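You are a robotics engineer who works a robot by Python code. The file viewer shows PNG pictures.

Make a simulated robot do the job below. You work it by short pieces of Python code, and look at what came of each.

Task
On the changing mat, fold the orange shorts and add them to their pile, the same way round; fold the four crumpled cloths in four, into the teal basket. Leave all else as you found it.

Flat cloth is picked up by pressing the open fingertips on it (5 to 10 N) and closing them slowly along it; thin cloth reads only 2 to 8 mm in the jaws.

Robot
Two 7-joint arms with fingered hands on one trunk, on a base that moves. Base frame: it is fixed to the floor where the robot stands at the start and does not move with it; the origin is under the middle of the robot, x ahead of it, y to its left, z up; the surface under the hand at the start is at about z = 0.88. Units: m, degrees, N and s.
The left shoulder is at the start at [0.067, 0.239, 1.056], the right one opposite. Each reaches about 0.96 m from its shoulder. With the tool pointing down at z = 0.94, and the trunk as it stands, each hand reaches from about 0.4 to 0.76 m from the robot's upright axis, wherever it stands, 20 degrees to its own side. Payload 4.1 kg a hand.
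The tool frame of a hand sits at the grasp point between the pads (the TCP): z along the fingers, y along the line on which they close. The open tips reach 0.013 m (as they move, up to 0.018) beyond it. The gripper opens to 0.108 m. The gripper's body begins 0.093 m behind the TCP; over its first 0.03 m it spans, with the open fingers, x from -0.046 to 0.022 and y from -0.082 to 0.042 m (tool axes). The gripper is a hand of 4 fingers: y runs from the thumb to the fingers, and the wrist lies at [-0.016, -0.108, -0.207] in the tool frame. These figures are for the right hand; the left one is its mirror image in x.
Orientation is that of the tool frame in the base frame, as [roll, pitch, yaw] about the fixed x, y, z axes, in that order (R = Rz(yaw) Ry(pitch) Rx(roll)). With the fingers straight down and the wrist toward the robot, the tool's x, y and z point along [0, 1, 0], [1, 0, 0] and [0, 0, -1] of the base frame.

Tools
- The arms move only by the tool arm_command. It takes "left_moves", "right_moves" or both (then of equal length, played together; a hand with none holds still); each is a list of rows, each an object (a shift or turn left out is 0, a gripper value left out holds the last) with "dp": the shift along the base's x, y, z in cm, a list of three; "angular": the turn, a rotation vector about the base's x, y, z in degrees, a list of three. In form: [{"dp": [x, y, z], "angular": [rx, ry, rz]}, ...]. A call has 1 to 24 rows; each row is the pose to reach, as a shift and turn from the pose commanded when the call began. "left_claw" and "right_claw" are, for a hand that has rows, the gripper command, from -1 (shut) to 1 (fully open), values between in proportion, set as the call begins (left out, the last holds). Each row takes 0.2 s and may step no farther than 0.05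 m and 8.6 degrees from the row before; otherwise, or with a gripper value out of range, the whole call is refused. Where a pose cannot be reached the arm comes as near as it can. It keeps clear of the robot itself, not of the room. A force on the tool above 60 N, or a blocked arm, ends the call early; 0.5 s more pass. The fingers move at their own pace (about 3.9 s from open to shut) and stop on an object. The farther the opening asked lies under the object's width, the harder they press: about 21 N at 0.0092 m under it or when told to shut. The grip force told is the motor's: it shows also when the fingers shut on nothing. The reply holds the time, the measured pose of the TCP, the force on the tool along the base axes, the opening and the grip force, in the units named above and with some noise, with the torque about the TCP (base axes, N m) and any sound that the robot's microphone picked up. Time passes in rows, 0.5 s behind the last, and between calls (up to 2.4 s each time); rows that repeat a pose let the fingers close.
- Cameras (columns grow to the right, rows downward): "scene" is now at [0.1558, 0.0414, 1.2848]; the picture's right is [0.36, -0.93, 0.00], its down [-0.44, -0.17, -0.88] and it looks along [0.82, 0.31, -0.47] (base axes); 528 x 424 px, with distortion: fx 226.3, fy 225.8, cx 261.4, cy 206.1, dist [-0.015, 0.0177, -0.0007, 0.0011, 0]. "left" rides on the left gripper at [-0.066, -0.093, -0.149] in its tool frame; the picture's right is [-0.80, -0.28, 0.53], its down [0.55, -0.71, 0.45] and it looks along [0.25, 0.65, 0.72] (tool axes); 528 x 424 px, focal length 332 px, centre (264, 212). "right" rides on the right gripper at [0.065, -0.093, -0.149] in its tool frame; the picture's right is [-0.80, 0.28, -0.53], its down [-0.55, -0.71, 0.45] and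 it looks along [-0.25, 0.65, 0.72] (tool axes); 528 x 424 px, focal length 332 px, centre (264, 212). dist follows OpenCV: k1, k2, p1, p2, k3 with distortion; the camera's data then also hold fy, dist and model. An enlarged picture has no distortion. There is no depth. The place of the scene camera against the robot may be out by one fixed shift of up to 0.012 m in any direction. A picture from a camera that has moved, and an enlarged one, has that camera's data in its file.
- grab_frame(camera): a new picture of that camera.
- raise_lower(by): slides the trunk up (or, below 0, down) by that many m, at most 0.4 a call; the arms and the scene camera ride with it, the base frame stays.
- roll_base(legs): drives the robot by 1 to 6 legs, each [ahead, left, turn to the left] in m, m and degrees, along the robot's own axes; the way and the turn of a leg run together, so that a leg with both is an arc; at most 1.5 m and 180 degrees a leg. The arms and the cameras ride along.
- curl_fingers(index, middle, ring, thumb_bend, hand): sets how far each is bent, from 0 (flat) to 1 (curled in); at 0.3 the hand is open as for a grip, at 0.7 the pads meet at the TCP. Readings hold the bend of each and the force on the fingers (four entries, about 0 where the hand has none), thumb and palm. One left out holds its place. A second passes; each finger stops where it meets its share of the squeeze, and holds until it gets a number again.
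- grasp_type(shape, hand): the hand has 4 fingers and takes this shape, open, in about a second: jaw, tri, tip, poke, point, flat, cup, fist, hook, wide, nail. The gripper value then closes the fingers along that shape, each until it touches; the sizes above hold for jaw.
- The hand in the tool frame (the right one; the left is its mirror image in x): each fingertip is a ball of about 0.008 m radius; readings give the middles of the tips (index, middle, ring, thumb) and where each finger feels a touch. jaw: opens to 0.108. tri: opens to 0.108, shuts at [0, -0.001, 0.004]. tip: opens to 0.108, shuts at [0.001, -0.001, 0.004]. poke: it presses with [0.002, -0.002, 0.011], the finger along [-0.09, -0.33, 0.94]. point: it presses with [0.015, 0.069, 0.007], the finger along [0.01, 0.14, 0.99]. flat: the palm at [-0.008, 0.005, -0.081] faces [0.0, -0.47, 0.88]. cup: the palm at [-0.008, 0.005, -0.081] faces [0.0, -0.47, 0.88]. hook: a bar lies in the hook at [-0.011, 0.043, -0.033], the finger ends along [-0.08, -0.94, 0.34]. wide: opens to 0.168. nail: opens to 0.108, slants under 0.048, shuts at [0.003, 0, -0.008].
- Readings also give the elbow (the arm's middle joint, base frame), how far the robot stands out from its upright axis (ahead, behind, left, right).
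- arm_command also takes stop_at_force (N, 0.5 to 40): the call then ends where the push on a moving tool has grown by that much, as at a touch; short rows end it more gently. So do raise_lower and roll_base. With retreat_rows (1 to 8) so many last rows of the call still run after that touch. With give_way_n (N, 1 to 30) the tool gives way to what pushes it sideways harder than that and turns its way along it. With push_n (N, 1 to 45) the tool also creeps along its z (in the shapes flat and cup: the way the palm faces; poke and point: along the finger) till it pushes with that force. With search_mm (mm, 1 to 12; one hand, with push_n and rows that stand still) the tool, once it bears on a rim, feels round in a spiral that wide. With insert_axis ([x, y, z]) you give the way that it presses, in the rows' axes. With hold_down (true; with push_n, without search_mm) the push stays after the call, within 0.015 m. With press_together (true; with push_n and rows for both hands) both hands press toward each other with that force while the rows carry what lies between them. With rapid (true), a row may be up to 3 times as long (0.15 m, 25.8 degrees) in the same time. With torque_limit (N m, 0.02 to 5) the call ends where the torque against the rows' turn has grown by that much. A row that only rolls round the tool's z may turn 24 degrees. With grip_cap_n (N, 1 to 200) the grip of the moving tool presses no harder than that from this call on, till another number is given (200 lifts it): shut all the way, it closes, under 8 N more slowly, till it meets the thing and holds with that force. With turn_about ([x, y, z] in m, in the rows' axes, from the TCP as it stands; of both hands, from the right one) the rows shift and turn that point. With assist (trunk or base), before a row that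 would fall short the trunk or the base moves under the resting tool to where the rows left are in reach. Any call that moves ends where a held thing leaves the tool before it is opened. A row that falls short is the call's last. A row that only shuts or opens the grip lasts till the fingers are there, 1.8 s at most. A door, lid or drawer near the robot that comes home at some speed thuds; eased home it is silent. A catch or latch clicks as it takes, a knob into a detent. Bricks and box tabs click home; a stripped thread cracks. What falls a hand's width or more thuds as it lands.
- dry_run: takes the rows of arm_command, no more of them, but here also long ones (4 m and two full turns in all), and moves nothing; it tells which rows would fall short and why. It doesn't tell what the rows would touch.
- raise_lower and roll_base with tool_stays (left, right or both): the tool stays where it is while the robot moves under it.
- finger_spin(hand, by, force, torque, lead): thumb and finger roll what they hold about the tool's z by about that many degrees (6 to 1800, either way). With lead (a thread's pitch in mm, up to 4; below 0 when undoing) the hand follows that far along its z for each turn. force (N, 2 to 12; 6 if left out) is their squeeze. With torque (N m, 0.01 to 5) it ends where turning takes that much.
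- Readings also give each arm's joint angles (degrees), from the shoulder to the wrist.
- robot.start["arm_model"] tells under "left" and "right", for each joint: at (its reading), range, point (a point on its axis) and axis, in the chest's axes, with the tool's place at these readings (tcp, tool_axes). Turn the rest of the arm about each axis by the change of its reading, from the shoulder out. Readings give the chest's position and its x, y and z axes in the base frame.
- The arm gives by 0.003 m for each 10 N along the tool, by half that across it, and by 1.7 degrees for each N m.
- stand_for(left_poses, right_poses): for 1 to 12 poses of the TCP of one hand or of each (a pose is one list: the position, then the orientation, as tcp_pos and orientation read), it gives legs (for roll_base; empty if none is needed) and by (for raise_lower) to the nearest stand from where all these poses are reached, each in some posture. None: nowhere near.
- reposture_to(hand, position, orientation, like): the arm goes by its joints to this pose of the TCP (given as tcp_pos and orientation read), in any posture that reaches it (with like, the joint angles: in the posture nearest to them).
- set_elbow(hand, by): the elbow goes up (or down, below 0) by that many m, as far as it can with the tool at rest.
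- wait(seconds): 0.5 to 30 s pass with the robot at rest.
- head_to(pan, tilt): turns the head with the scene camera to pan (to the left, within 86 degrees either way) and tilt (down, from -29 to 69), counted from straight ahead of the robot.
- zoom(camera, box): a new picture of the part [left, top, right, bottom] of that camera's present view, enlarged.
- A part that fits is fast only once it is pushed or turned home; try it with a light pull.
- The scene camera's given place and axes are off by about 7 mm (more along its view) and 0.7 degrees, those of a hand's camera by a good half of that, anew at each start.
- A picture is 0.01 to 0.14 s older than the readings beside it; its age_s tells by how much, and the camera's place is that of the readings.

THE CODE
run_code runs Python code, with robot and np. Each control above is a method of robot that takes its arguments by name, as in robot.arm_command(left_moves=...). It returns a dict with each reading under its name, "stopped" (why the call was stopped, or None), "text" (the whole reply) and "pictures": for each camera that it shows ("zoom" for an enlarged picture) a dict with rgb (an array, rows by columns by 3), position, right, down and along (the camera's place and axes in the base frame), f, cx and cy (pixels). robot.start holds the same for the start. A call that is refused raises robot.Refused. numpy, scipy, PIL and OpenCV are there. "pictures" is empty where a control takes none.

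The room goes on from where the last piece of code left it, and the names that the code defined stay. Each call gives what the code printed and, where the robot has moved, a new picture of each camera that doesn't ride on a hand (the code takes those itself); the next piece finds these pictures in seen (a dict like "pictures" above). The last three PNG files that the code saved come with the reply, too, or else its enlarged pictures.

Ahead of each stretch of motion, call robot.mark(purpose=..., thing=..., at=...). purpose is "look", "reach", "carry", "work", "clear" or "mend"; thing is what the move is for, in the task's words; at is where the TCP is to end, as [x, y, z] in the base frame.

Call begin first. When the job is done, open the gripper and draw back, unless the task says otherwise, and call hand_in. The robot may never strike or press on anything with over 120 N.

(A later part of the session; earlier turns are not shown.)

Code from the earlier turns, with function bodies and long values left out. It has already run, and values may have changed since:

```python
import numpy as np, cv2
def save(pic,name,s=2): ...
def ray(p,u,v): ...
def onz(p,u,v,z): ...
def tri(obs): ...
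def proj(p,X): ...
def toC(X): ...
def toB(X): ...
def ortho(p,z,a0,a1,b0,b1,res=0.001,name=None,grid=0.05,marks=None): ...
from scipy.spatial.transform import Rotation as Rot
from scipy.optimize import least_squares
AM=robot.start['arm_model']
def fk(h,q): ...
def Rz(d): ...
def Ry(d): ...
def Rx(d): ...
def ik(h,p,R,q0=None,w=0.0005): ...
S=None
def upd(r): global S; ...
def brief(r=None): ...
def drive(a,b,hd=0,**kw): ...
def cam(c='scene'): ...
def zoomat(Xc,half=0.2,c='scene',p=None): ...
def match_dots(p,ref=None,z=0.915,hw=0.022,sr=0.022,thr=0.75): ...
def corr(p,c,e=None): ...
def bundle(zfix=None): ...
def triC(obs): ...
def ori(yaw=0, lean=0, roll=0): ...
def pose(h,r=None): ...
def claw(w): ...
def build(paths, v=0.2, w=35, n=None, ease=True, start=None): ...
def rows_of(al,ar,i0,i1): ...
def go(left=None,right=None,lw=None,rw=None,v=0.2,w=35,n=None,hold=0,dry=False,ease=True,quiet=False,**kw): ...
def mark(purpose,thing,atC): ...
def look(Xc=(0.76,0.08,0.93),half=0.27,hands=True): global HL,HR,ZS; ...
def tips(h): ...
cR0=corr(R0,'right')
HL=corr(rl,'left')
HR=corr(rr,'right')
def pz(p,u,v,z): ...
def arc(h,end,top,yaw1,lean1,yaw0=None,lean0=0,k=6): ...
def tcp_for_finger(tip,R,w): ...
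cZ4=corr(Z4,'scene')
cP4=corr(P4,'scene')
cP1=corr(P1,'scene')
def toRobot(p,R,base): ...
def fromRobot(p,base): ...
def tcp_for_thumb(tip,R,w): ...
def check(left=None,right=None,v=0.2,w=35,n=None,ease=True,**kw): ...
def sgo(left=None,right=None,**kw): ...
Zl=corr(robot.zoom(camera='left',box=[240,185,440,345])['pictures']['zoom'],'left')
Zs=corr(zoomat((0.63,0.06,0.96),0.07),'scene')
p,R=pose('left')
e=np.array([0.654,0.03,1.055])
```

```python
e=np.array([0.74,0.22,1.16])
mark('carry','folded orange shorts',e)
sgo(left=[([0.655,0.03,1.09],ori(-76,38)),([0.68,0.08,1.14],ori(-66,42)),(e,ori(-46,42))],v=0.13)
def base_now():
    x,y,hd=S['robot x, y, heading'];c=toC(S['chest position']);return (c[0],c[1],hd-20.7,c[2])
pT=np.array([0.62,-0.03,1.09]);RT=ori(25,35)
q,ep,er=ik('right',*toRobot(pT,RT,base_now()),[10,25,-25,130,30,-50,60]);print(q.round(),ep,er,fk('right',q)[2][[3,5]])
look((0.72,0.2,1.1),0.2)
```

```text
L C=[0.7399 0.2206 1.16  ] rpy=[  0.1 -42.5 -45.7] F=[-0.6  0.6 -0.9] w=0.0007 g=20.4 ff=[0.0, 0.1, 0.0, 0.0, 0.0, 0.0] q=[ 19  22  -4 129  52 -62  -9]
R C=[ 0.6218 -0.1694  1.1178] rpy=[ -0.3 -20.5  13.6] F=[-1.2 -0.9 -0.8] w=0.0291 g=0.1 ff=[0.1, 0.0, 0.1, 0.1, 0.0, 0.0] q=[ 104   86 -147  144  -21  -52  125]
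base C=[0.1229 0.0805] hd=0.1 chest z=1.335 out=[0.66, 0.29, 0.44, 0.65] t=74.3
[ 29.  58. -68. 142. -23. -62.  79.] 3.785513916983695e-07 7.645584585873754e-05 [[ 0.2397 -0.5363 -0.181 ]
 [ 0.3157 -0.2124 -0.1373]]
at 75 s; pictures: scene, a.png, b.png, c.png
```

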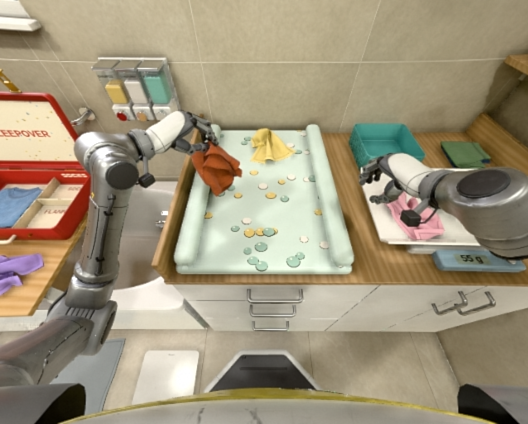

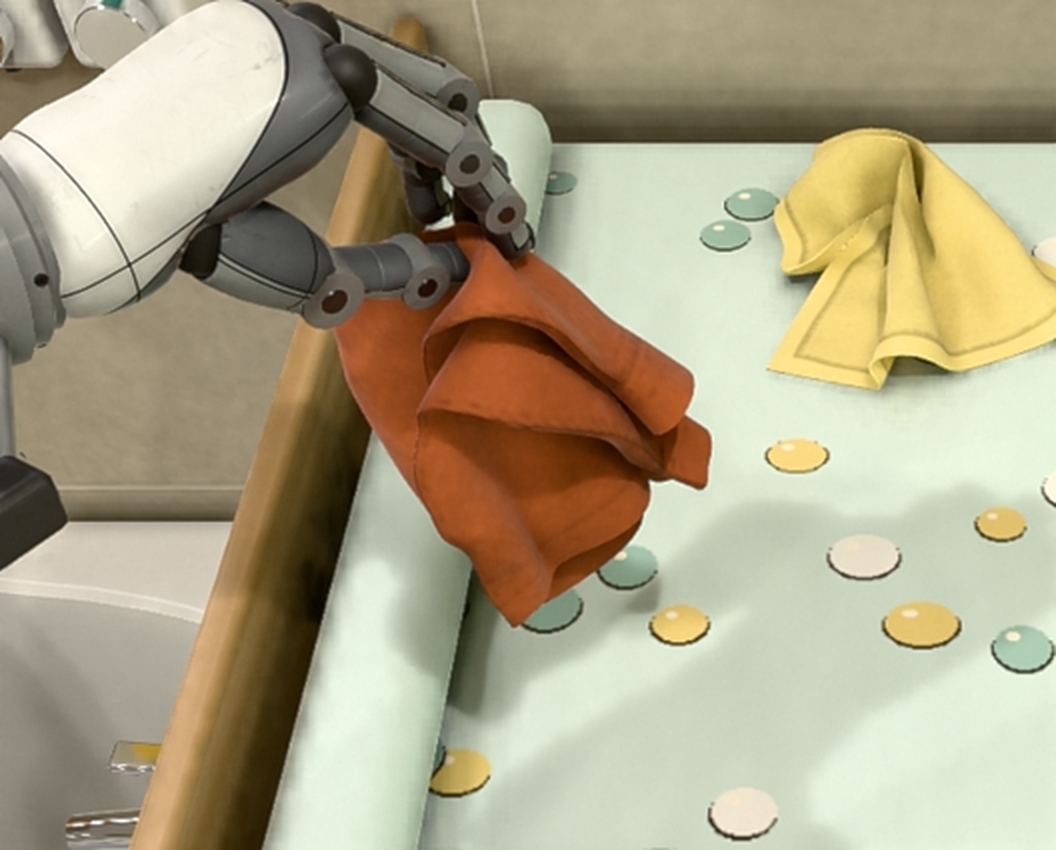

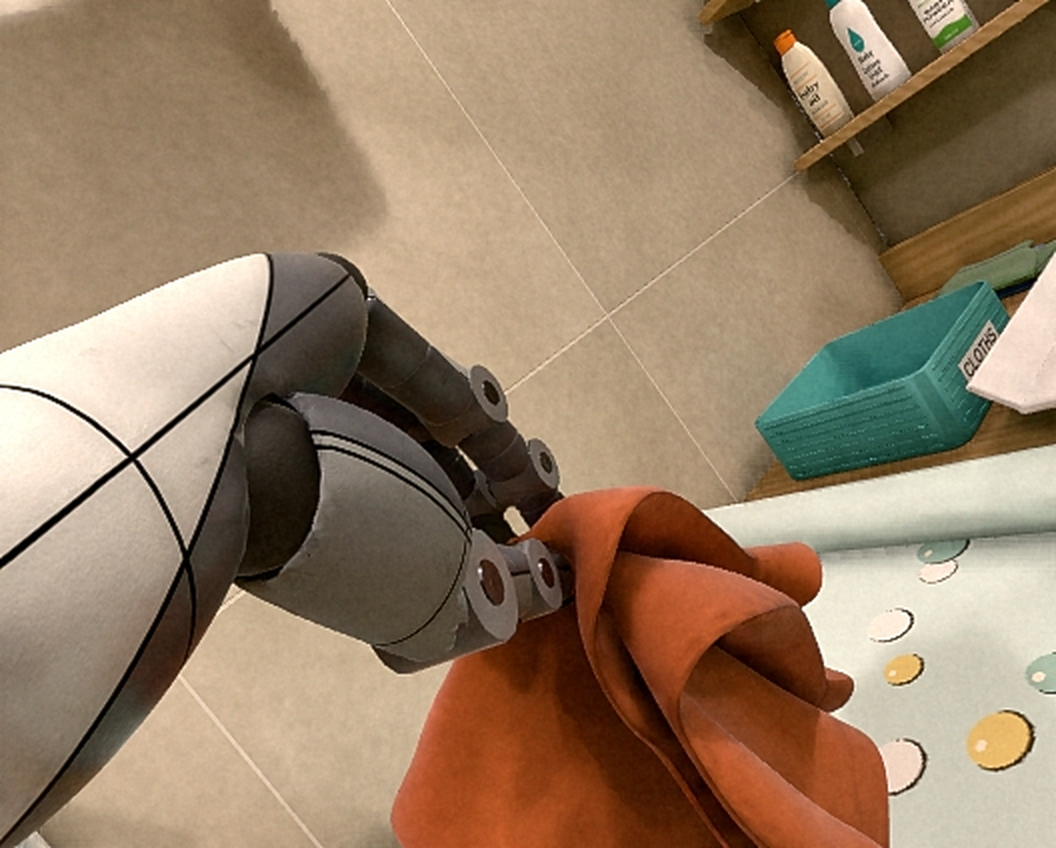

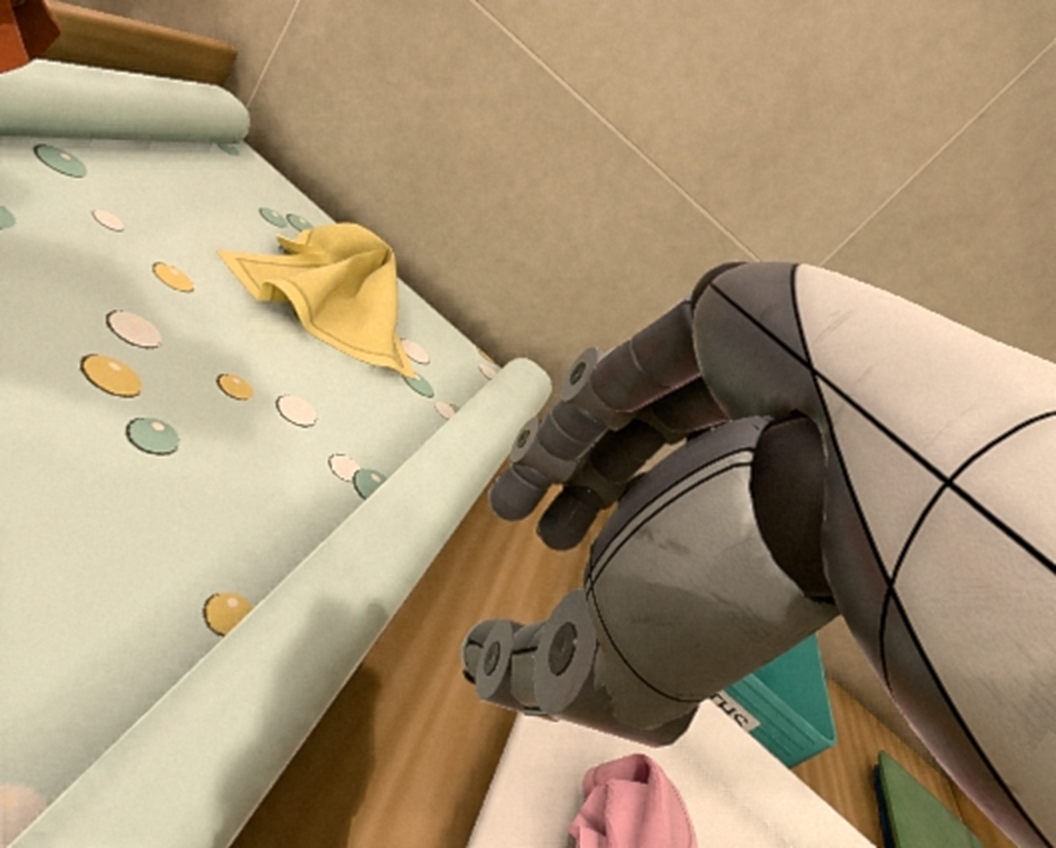

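```python
def ik_pref(h,p,R,q0,pref,wp=0.05):
    m=AM[h];rg=np.array(m['range']);lo=rg[:,0]+6;hi=rg[:,1]-6
    def f(q):
        pp,RR,pts=fk(h,q)
        return np.r_[(pp-p)*10,Rot.from_matrix(RR@R.T).as_rotvec()*2,wp*pref(q,pts)]
    s=least_squares(f,np.clip(q0,lo+.1,hi-.1),bounds=(lo,hi),max_nfev=200)
    e=f(s.x);return s.x,np.linalg.norm(e[:3])/10,np.degrees(np.linalg.norm(e[3:6])/2)
B=base_now();BP=(0.185,-0.38,-28,1.335)
for pT,RT in [([0.64,0.02,1.08],ori(25,35)),([0.62,0.04,1.08],ori(40,35)),([0.66,0.0,1.08],ori(20,45))]:
    q,ep,er=ik_pref('right',*toRobot(pT,RT,B),np.array([10,20,-30,120,0,-60,60.]),lambda q,pts:(pts[3][1]+0.36)*5)
    pp,_,pts=fk('right',q)
    print(q.round(),round(ep,4),round(er,1),pts[[3,5]].round(2).tolist(),'at pile',fromRobot(np.vstack([pts[[3,5]],pp]),BP).round(2).tolist())
```

```text
[ 10.  22. -42. 138. -11. -65.  33.] 0.0 0.0 [[0.16, -0.36, -0.35], [0.34, -0.16, -0.15]] at pile [[0.16, -0.77, 0.98], [0.41, -0.68, 1.19], [0.61, -0.68, 1.08]]
[ 24.  46. -58. 138.  -8. -50.  54.] 0.0004 0.1 [[0.23, -0.48, -0.25], [0.35, -0.19, -0.15]] at pile [[0.16, -0.92, 1.08], [0.41, -0.71, 1.19], [0.61, -0.65, 1.08]]
[  4.  21. -40. 132. -24. -49.  39.] 0.0 0.0 [[0.12, -0.36, -0.36], [0.33, -0.17, -0.19]] at pile [[0.12, -0.75, 0.97], [0.4, -0.69, 1.15], [0.62, -0.7, 1.08]]
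at 75 s; pictures: none, as the robot has not moved
```

```python
mark('clear','right arm, off the wall and shelves',[0.645,0.0,1.08])
sgo(right=[([0.645,0.0,1.08],ori(24,35))],v=0.15)
upd(robot.set_elbow(hand='right',by=float(0.99-S['right_elbow'][2])));brief();print(toC(S['right_elbow']))
```

```text
L C=[0.74   0.2204 1.16  ] rpy=[  0.1 -42.5 -45.7] F=[-1.1  1.4 -0.8] w=0.0007 g=20.8 ff=[0.0, 0.1, 0.1, 0.1, 0.1, 0.0] q=[ 19  22  -4 130  52 -62  -9]
R C=[0.6447 0.     1.0807] rpy=[ -0.  -34.9  24.1] F=[-0.6  0.4  0.7] w=0.0291 g=0.0 ff=[0.1, 0.0, 0.0, 0.1, 0.0, 0.1] q=[  79   57 -122  137  -30  -75  123]
base C=[0.1229 0.0805] hd=0.1 chest z=1.334 out=[0.66, 0.29, 0.44, 0.55] t=78.3
L C=[0.7401 0.2208 1.1598] rpy=[  0.1 -42.5 -45.7] F=[-1.   1.1 -1.3] w=0.0007 g=20.8 ff=[0.0, 0.0, 0.1, 0.1, 0.0, 0.0] q=[ 19  22  -4 129  52 -62  -9]
R C=[0.6455 0.0001 1.08  ] rpy=[ -0.  -34.8  24.1] F=[-0.5  0.7  0.4] w=0.0291 g=0.0 ff=[0.0, 0.0, 0.0, 0.1, 0.1, 0.1] q=[ 10  27 -41 139 -10 -64  36]
base C=[0.1229 0.0805] hd=0.1 chest z=1.335 out=[0.66, 0.29, 0.44, 0.47] t=80.8
[ 0.2827 -0.3099  0.995 ]
at 81 s; pictures: scene
```

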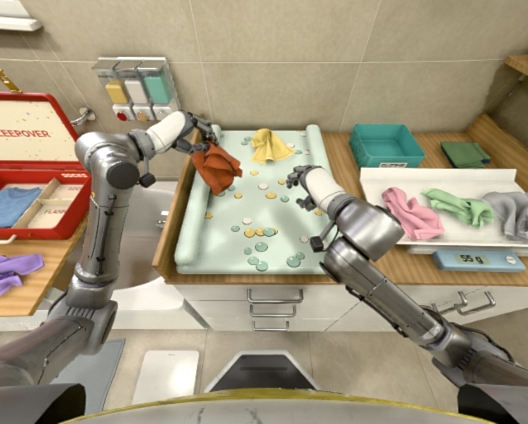

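```python
P6=corr(cam(),'scene')
print('floor corner',pz(P6,875,665,0.0),pz(cP1,660,660,0),pz(cP1,835,800,0),pz(cP1,870,838,0))
B=base_now()
for h in ['left','right']:
    pp,_,pts=fk(h,S[h+'_joint angles'])
    X=np.vstack([pts[[3,4,5]],pp])
    for t in [0,0.5,1]:
        Bt=np.array(B)+(np.array(BP)-B)*t
        print(h,t,fromRobot(X,Bt).round(2).tolist())
print('hem tip',triC([(ZS,515,627),(HR,0,72)]))
```

```text
floor corner [ 0.5033 -0.9494  0.    ] [ 0.5085 -0.9427 -0.    ] [ 0.0555 -0.9621 -0.    ] [-0.0132 -0.9465  0.    ]
left 0 [[0.35, 0.45, 1.01], [0.43, 0.42, 1.08], [0.6, 0.39, 1.24], [0.74, 0.22, 1.16]]
left 0.5 [[0.47, 0.15, 1.01], [0.54, 0.1, 1.08], [0.69, 0.03, 1.24], [0.78, -0.17, 1.16]]
left 1 [[0.56, -0.16, 1.01], [0.62, -0.23, 1.08], [0.75, -0.33, 1.24], [0.79, -0.55, 1.16]]
right 0 [[0.28, -0.31, 0.99], [0.35, -0.23, 1.03], [0.46, -0.1, 1.19], [0.64, -0.0, 1.08]]
right 0.5 [[0.22, -0.57, 0.99], [0.3, -0.5, 1.03], [0.44, -0.41, 1.19], [0.64, -0.36, 1.08]]
right 1 [[0.14, -0.8, 0.99], [0.24, -0.76, 1.03], [0.4, -0.7, 1.19], [0.61, -0.7, 1.08]]
hem tip (array([0.7649, 0.2171, 0.9925]), array([0.0443, 0.0443]))
at 83 s; pictures: none, as the robot has not moved
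```

```python
e=np.array([0.86,0.16,1.19])
mark('carry','folded orange shorts',e)
sgo(left=[(e,ori(-44,42))],v=0.13)
print(toC(S['left_elbow']))
if S['left_elbow'][2]<1.13:
    upd(robot.set_elbow(hand='left',by=float(1.17-S['left_elbow'][2])));print(toC(S['left_elbow']))
B=base_now()
pp,_,pts=fk('left',S['left_joint angles']);X=np.vstack([pts[[3,4,5]],pp])
print(fromRobot(X,BP).round(2))
```

```text
L C=[0.8595 0.1585 1.1895] rpy=[ -0.  -41.8 -44.3] F=[-1.3  0.5 -1.5] w=0.0007 g=21.4 ff=[0.0, 0.0, 0.0, 0.0, 0.0, 0.0] q=[ 36  16  -9 108  45 -59  -9]
R C=[ 0.6454 -0.0001  1.0802] rpy=[ -0.  -34.9  24.1] F=[-0.9  0.5  0.1] w=0.0291 g=0.1 ff=[0.0, 0.0, 0.0, 0.0, 0.0, 0.0] q=[ 10  27 -41 139 -10 -64  37]
base C=[0.123  0.0804] hd=0.1 chest z=1.335 out=[0.78, 0.29, 0.38, 0.47] t=86.2
[0.453  0.3954 1.06  ]
[0.4673 0.5407 1.173 ]
[[ 0.71 -0.14  1.18]
 [ 0.74 -0.24  1.19]
 [ 0.82 -0.45  1.28]
 [ 0.87 -0.66  1.2 ]]
at 88 s; pictures: scene
```

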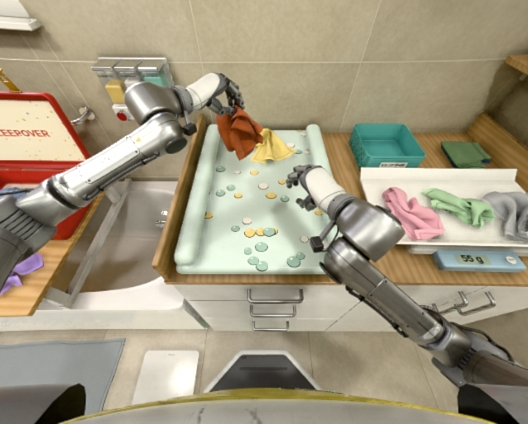

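```python
def drive_to(a,b,hd,**kw):
    dl,dh=drive(a,b,hd);dm=Rz(-dh/2)@dl
    if abs(dh)>1: dm*=np.radians(dh/2)/np.sin(np.radians(dh/2))
    r=upd(robot.roll_base(legs=[[float(dm[0]),float(dm[1]),float(dh)]],**kw));brief();return r
mark('carry','folded orange shorts to their pile',[0.87,-0.65,1.19])
drive_to(0.18,-0.37,-28)
print(S['text'][-400:])
look((0.95,-0.7,1.0),0.3)
```

```text
L C=[ 0.8651 -0.6513  1.1904] rpy=[  0.  -41.9 -72.4] F=[-0.5  1.3 -0.5] w=0.0007 g=20.9 ff=[0.0, 0.0, 0.0, 0.0, 0.1, 0.0] q=[ 46  45 -42 108  39 -29  27]
R C=[ 0.6013 -0.6904  1.0803] rpy=[  0.  -34.9  -4.1] F=[-1.   0.1  0.8] w=0.0291 g=0.0 ff=[0.1, 0.1, 0.0, 0.1, 0.1, 0.0] q=[ 10  27 -41 139 -10 -64  37]
base C=[ 0.1752 -0.3684] hd=-28.1 chest z=1.335 out=[0.78, 0.29, 0.54, 0.47] t=91.4
, 0.0034]]
right_joint angles: [10.0, 26.9, -41.2, 138.9, -10.4, -63.8, 36.6]
right_elbow: [0.407, -0.694, 0.994]
trunk travel left (down, up): [-0.841, 0.099]
robot x, y, heading: [0.2941, -0.2827, -7.4]
stands out: [0.78, 0.29, 0.54, 0.47]
chest position: [0.2993, -0.2855, 1.3345]
chest axes: [[0.9919, -0.1268, -0.0035], [0.1268, 0.9919, -0.0005], [0.0036, 0.0, 1.0]]
head pan, tilt: [-0.1, 51.9]
at 93 s; pictures: scene, a.png, b.png, c.png
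```

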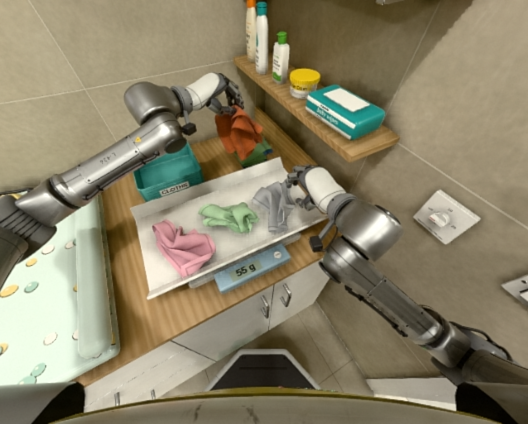

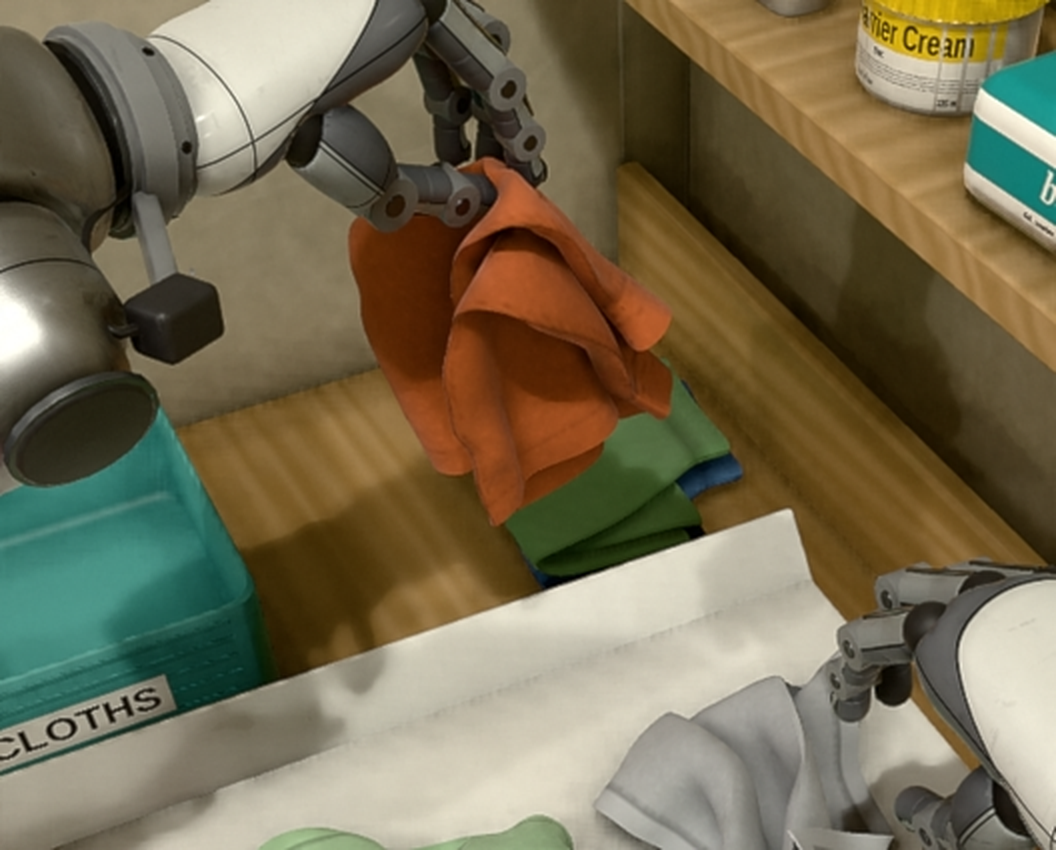

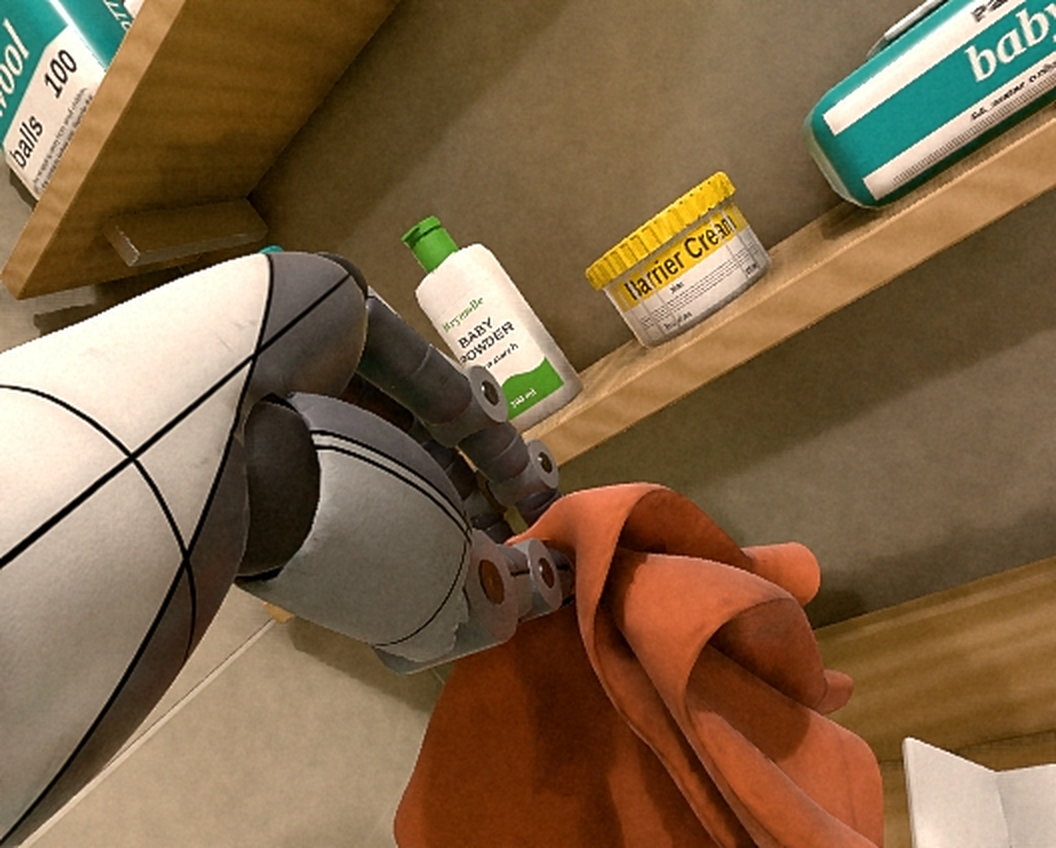

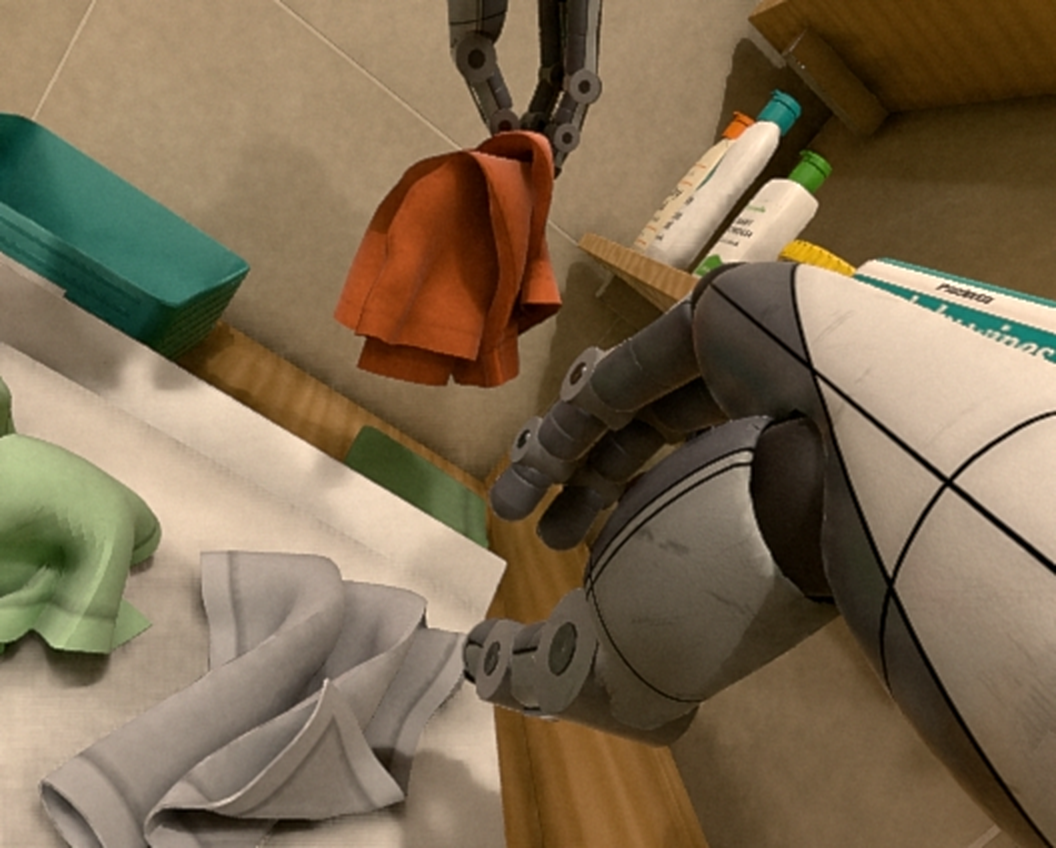

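```python
p,R=pose('left')
def epi(pa,u,v,pb,zs=(0.95,1.25)):
    o,d=ray(pa,u/2,v/2);return [(round(z,3),(proj(pb,o+d*(z-o[2])/d[2])[0]*2).round().tolist()) for z in np.linspace(*zs,7)]
print(epi(ZS,497,523,HR,(1.0,1.09)))
print(epi(ZS,668,416,HR,(1.02,1.11)))
print(epi(ZS,440,470,HR,(1.0,1.09)))
P7=corr(cam(),'scene');save(P7,'a.png')
print('shelf far top',triC([(HR,585,234),(P7,467,114),(cP4,575,257)]))
print('shelf far bottom',triC([(HR,580,247),(cP4,575,264),(cR0,972,101)]))
print('pile band near',triC([(ZS,730,450),(cZ4,817,383)]),'pile near left',triC([(ZS,538,570),(cZ4,530,612)]),'far left',triC([(HR,367,426),(cZ4,205,358)]))
Zr=corr(robot.zoom(camera='right',box=[150,50,300,200])['pictures']['zoom'],'right');save(Zr,'b.png')
```

```text
[(np.float64(1.0), [343.0, 390.0]), (np.float64(1.015), [344.0, 374.0]), (np.float64(1.03), [345.0, 358.0]), (np.float64(1.045), [346.0, 339.0]), (np.float64(1.06), [348.0, 319.0]), (np.float64(1.075), [350.0, 296.0]), (np.float64(1.09), [352.0, 270.0])]
[(np.float64(1.02), [485.0, 441.0]), (np.float64(1.035), [489.0, 428.0]), (np.float64(1.05), [493.0, 413.0]), (np.float64(1.065), [497.0, 396.0]), (np.float64(1.08), [502.0, 378.0]), (np.float64(1.095), [507.0, 358.0]), (np.float64(1.11), [513.0, 334.0])]
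[(np.float64(1.0), [341.0, 361.0]), (np.float64(1.015), [342.0, 347.0]), (np.float64(1.03), [343.0, 331.0]), (np.float64(1.045), [344.0, 314.0]), (np.float64(1.06), [345.0, 295.0]), (np.float64(1.075), [347.0, 274.0]), (np.float64(1.09), [348.0, 250.0])]
shelf far top (array([ 1.1949, -0.7858,  1.1985]), array([0.0006, 0.0019, 0.002 ]))
shelf far bottom (array([ 1.1898, -0.7862,  1.1832]), array([0.0023, 0.0049, 0.003 ]))
pile band near (array([ 0.9901, -0.8429,  0.9048]), array([0.0014, 0.0014])) pile near left (array([ 0.9443, -0.6867,  0.9059]), array([0.002, 0.002])) far left (array([ 1.1045, -0.7016,  0.9053]), array([0.0009, 0.0009]))
at 96 s; pictures: a.png, b.png
```

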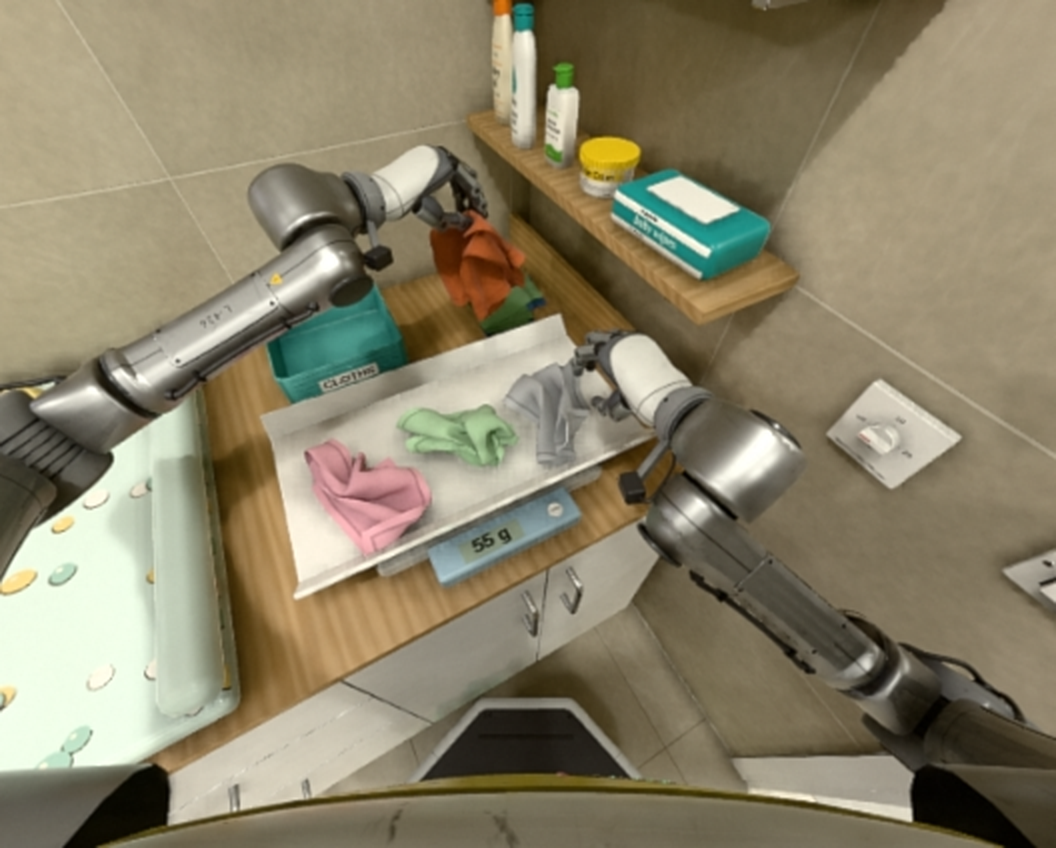

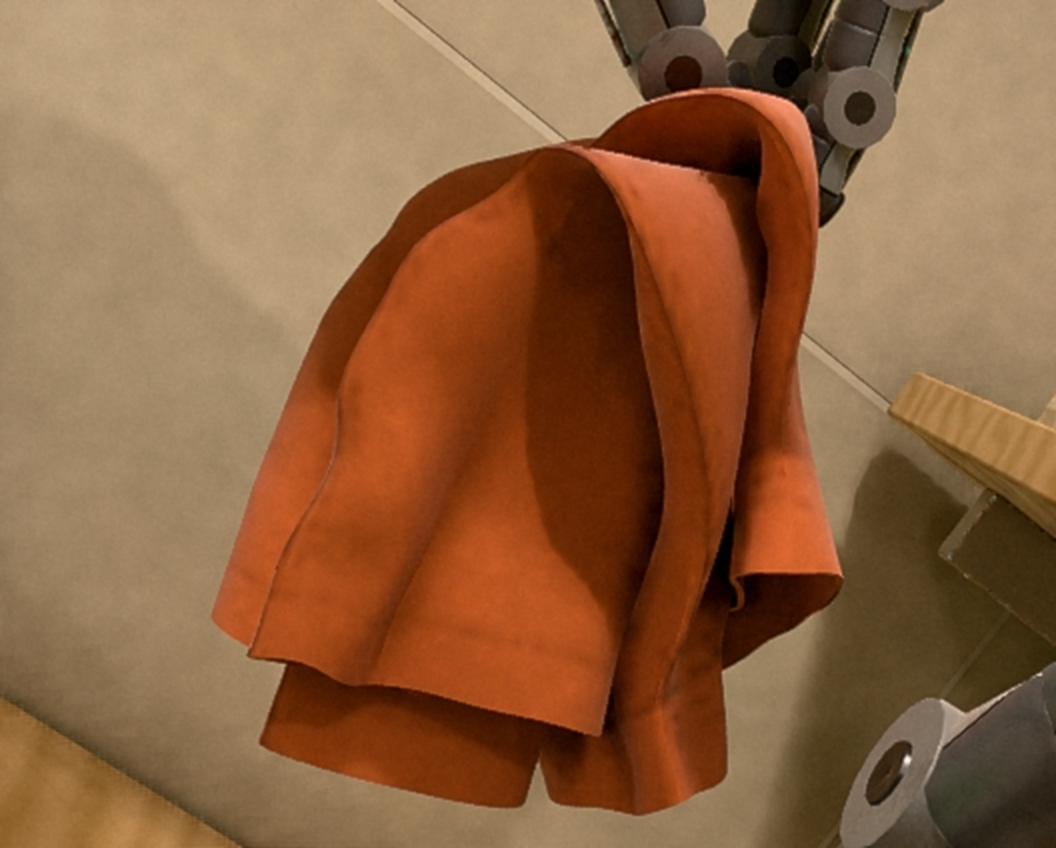

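```python
print('near hem',triC([(ZS,497,523),(Zr,249,656)])[0]-p,triC([(ZS,497,523),(Zr,249,656)])[1])
print('outer near hem',triC([(ZS,440,470),(Zr,212,614)])[0]-p,triC([(ZS,440,470),(Zr,212,614)])[1])
print('band',triC([(ZS,650,350),(Zr,740,575)])[0]-p,triC([(ZS,650,350),(Zr,740,575)])[1])
print('inner band',triC([(ZS,668,416),(Zr,640,812)])[0]-p,triC([(ZS,668,416),(Zr,640,812)])[1])
A=1.012
path=[([0.97,-0.66,1.13],ori(-72,46,5)),([A,-0.71,1.07],ori(-72,50,8)),([A,-0.825,1.062],ori(-72,50,8)),([A,-0.80,1.02],ori(-72,45,8)),([A,-0.755,0.97],ori(-72,33,8)),([A,-0.705,0.935],ori(-72,22,8))]
print(check(left=path))
B=base_now();q=S['left_joint angles']
for pp,RR in path:
    q,ep,er=ik('left',*toRobot(pp,RR,B),q);print(q.round(),round(ep,4),fromRobot(fk('left',q)[2][[3,5]],B).round(3).tolist())
```

```text
near hem [-0.0376  0.0275 -0.1388] [0.0012 0.0012]
outer near hem [ 0.0215  0.0348 -0.1493] [0.0017 0.0017]
band [-0.0496 -0.044  -0.0644] [0.0019 0.0019]
inner band [-0.0273 -0.0637 -0.1205] [0.0029 0.0029]
DRY 14 rows: left hand would fall short: row 9, 10 (row 9: the arm is stretched; short by 0.008 m and 0.0 degrees; another posture of the arm reaches the last pose; with assist the robot looks for a place from which the rows are in reach)
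False
[ 47.  40. -44.  86.  51. -14.   6.] 0.0 [[0.701, -0.169, 1.164], [0.899, -0.447, 1.196]]
[ 51.  29. -39.  65.  92. -10. -45.] 0.0 [[0.695, -0.247, 1.154], [0.929, -0.497, 1.12]]
[  75.    9. -112.   21.   90.   29.   22.] 0.0032 [[0.661, -0.421, 1.226], [0.925, -0.611, 1.114]]
[  74.   10. -119.   21.   89.   29.   26.] 0.0018 [[0.663, -0.411, 1.213], [0.928, -0.591, 1.091]]
[  75.   17. -117.   34.   85.   20.   25.] 0.0 [[0.692, -0.375, 1.233], [0.937, -0.565, 1.085]]
[  76.   22. -124.   40.   77.   15.   34.] 0.0 [[0.708, -0.352, 1.25], [0.945, -0.54, 1.087]]
at 96 s; pictures: scene
```

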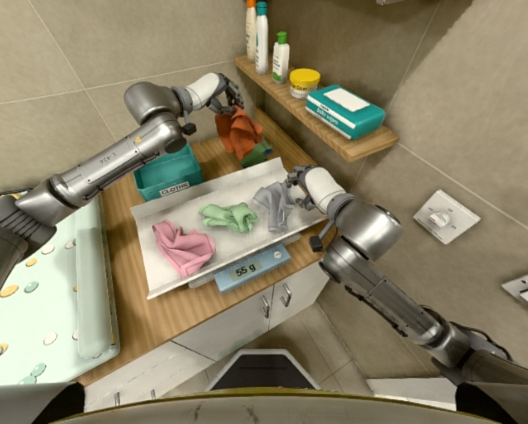

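```python
A=1.008;Y=-68;RO=14
path1=[([0.97,-0.66,1.13],ori(-70,48,6)),([A,-0.72,1.07],ori(Y,55,12)),([A,-0.81,1.06],ori(Y,58,RO))]
path2=[([A,-0.79,1.02],ori(Y,50,RO)),([A,-0.755,0.97],ori(Y,36,RO)),([A,-0.705,0.935],ori(Y,22,RO))]
print(check(left=path1+path2))
HP=np.array([[x,y,z] for x in (-0.025,0.05) for y,z in [(0.045,-0.06),(0.042,-0.095),(0.0,-0.14),(-0.082,-0.095),(-0.082,-0.125)]]+[[-0.066,-0.093,-0.149],[0.016,-0.108,-0.207]])
for pp,RR in path1[1:]+path2:
    X=pp+HP@RR.T;print(pp,'top under shelf',X[X[:,1]<-0.75][:,2].max().round(3) if (X[:,1]<-0.75).any() else None,'low body',X[[3,4,8,9]][:,2].min().round(3),'cam',X[-2].round(3),'wrist',X[-1].round(3))
```

```text
True
[1.008, -0.72, 1.07] top under shelf None low body 1.053 cam [ 0.859 -0.606  1.07 ] wrist [ 0.896 -0.517  1.1  ]
[1.008, -0.81, 1.06] top under shelf 1.141 low body 1.036 cam [ 0.856 -0.701  1.049] wrist [ 0.889 -0.609  1.077]
[1.008, -0.79, 1.02] top under shelf 1.108 low body 1.013 cam [ 0.856 -0.681  1.031] wrist [ 0.891 -0.593  1.069]
[1.008, -0.755, 0.97] top under shelf 1.064 low body 0.991 cam [ 0.859 -0.653  1.019] wrist [ 0.898 -0.575  1.072]
[1.008, -0.705, 0.935] top under shelf None low body 0.984 cam [ 0.865 -0.618  1.019] wrist [ 0.91  -0.554  1.084]
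at 96 s; pictures: scene
```

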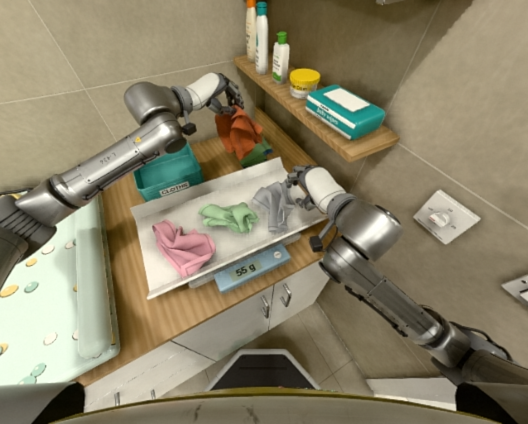

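```python
path1=[([0.97,-0.66,1.135],ori(-70,48,6)),([A,-0.725,1.08],ori(Y,55,12)),([A,-0.81,1.068],ori(Y,58,RO))]
mark('carry','folded orange shorts to their pile',path1[-1][0])
sgo(left=path1,v=0.12)
look((1.0,-0.78,0.97),0.16)
save(robot.zoom(camera='right',box=[130,150,300,286])['pictures']['zoom'],'c.png')
```

```text
L C=[ 1.009  -0.8113  1.0675] rpy=[ 14.1 -58.  -68.2] F=[-0.3  1.6 -1.5] w=0.0000 g=20.6 ff=[0.0, 0.1, 0.1, 0.1, 0.0, 0.0] q=[ 56   6 -32  37  28  12   0]
R C=[ 0.6007 -0.6911  1.0803] rpy=[  0.  -34.9  -4.1] F=[-1.2  0.6  0.8] w=0.0291 g=0.1 ff=[0.0, 0.1, 0.0, 0.0, 0.0, 0.0] q=[ 10  27 -41 139 -10 -64  37]
base C=[ 0.1751 -0.3683] hd=-28.1 chest z=1.335 out=[0.97, 0.29, 0.31, 0.47] t=98.9
at 100 s; pictures: scene, a.png, b.png, c.png
```

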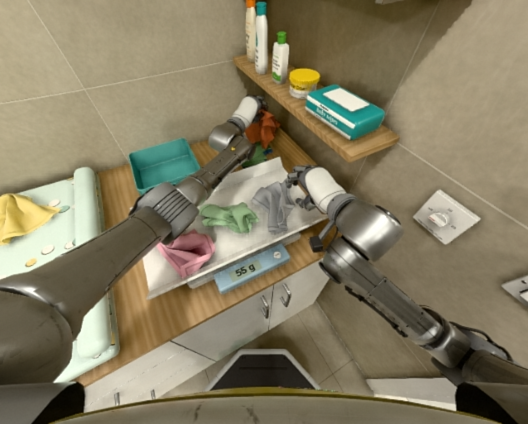

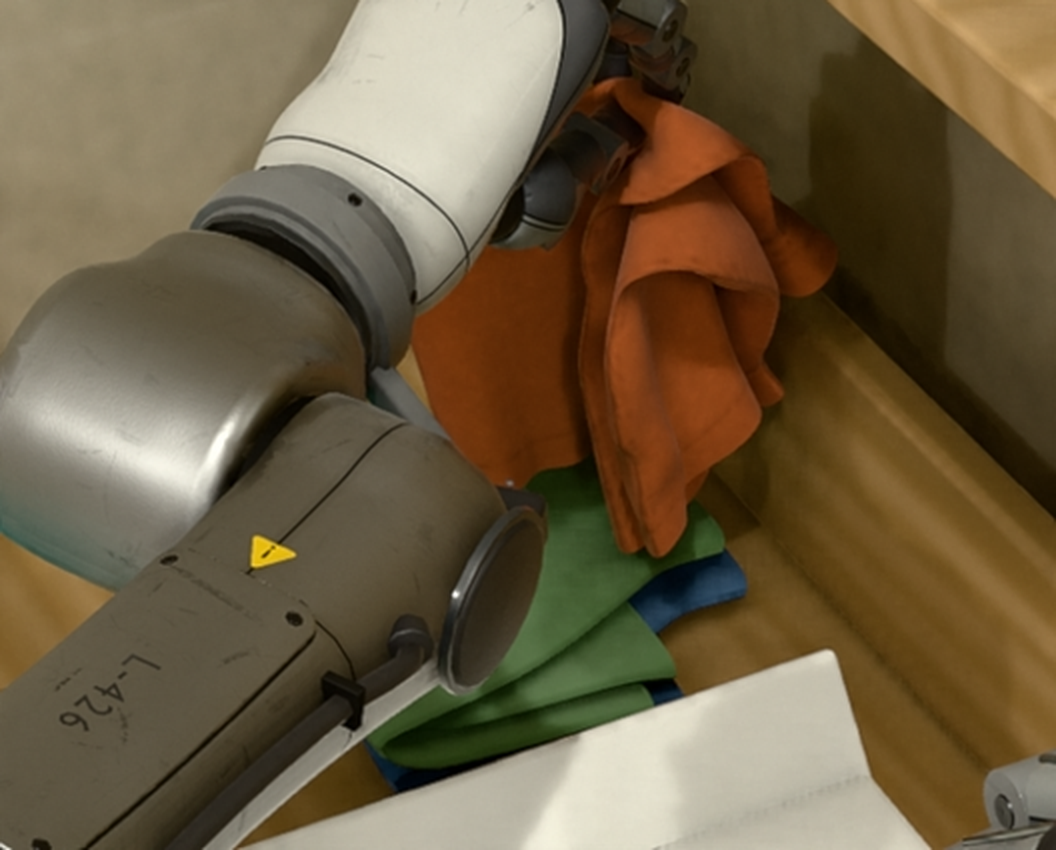

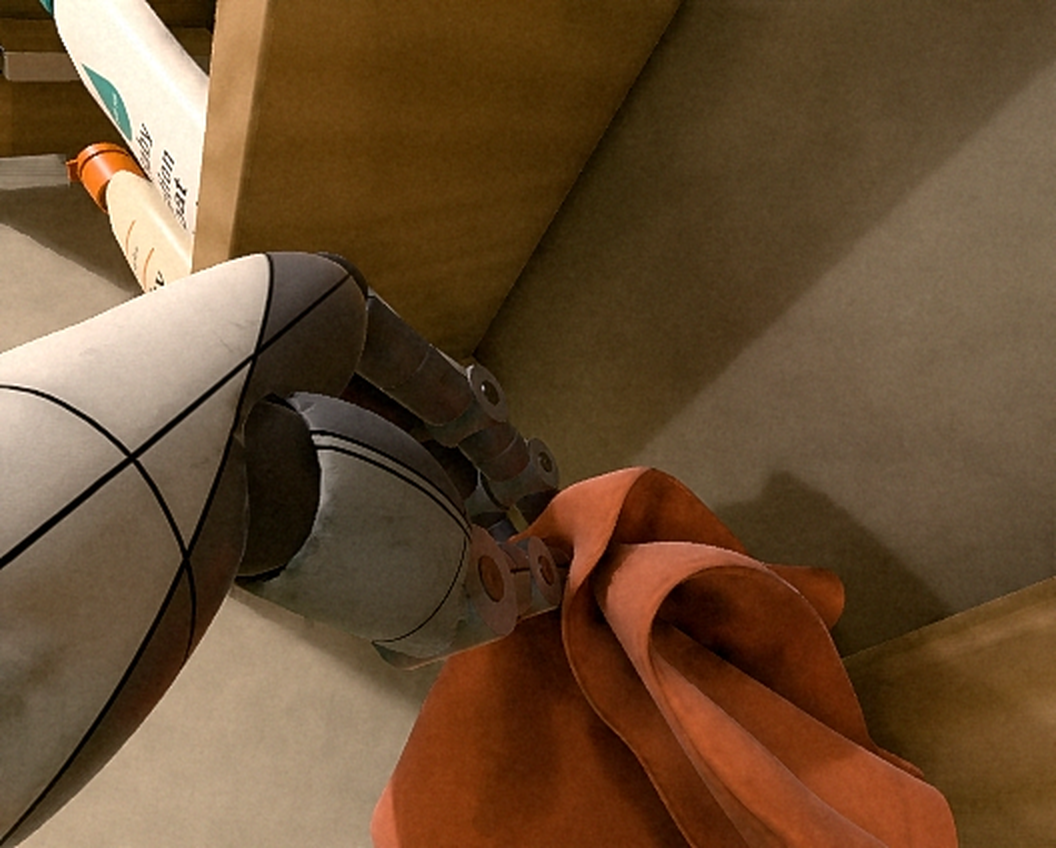

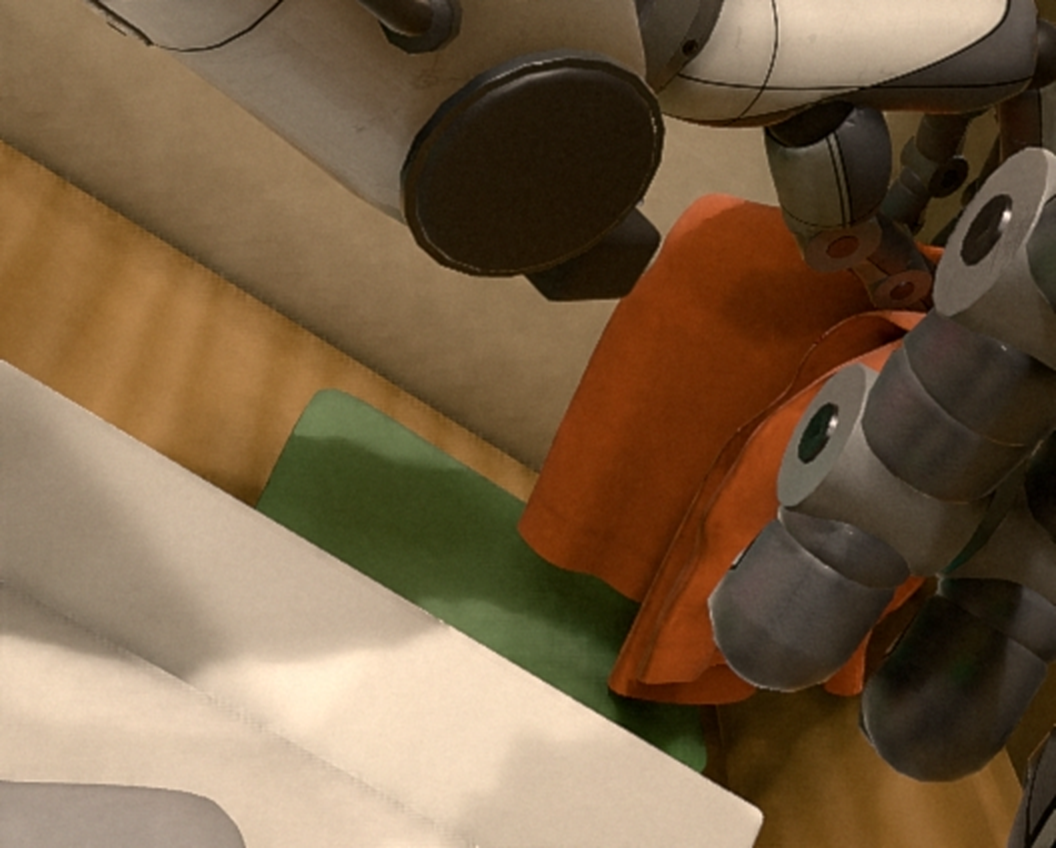

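```python
path2=[([A,-0.805,1.045],ori(Y,56,RO)),([A,-0.775,1.015],ori(Y,50,RO)),([A-0.002,-0.745,0.99],ori(Y,42,RO))]
mark('carry','folded orange shorts onto their pile',path2[-1][0])
sgo(left=path2,v=0.07)
look((1.0,-0.78,0.95),0.14)
save(robot.zoom(camera='right',box=[130,150,300,286])['pictures']['zoom'],'c.png')
```

```text
L C=[ 1.0046 -0.7444  0.9909] rpy=[ 14.4 -42.1 -67.8] F=[-0.   1.3 -1.2] w=0.0000 g=21.3 ff=[0.0, 0.0, 0.1, 0.0, 0.0, 0.0] q=[ 48  13 -36  51  23  -5   5]
R C=[ 0.6009 -0.6911  1.0802] rpy=[  0.  -34.9  -4.1] F=[-1.1  0.2  0.8] w=0.0291 g=0.1 ff=[0.0, 0.1, 0.0, 0.0, 0.0, 0.1] q=[ 10  27 -41 139 -10 -64  37]
base C=[ 0.1751 -0.3683] hd=-28.1 chest z=1.335 out=[0.94, 0.29, 0.35, 0.47] t=102.8
at 103 s; pictures: scene, a.png, b.png, c.png
```

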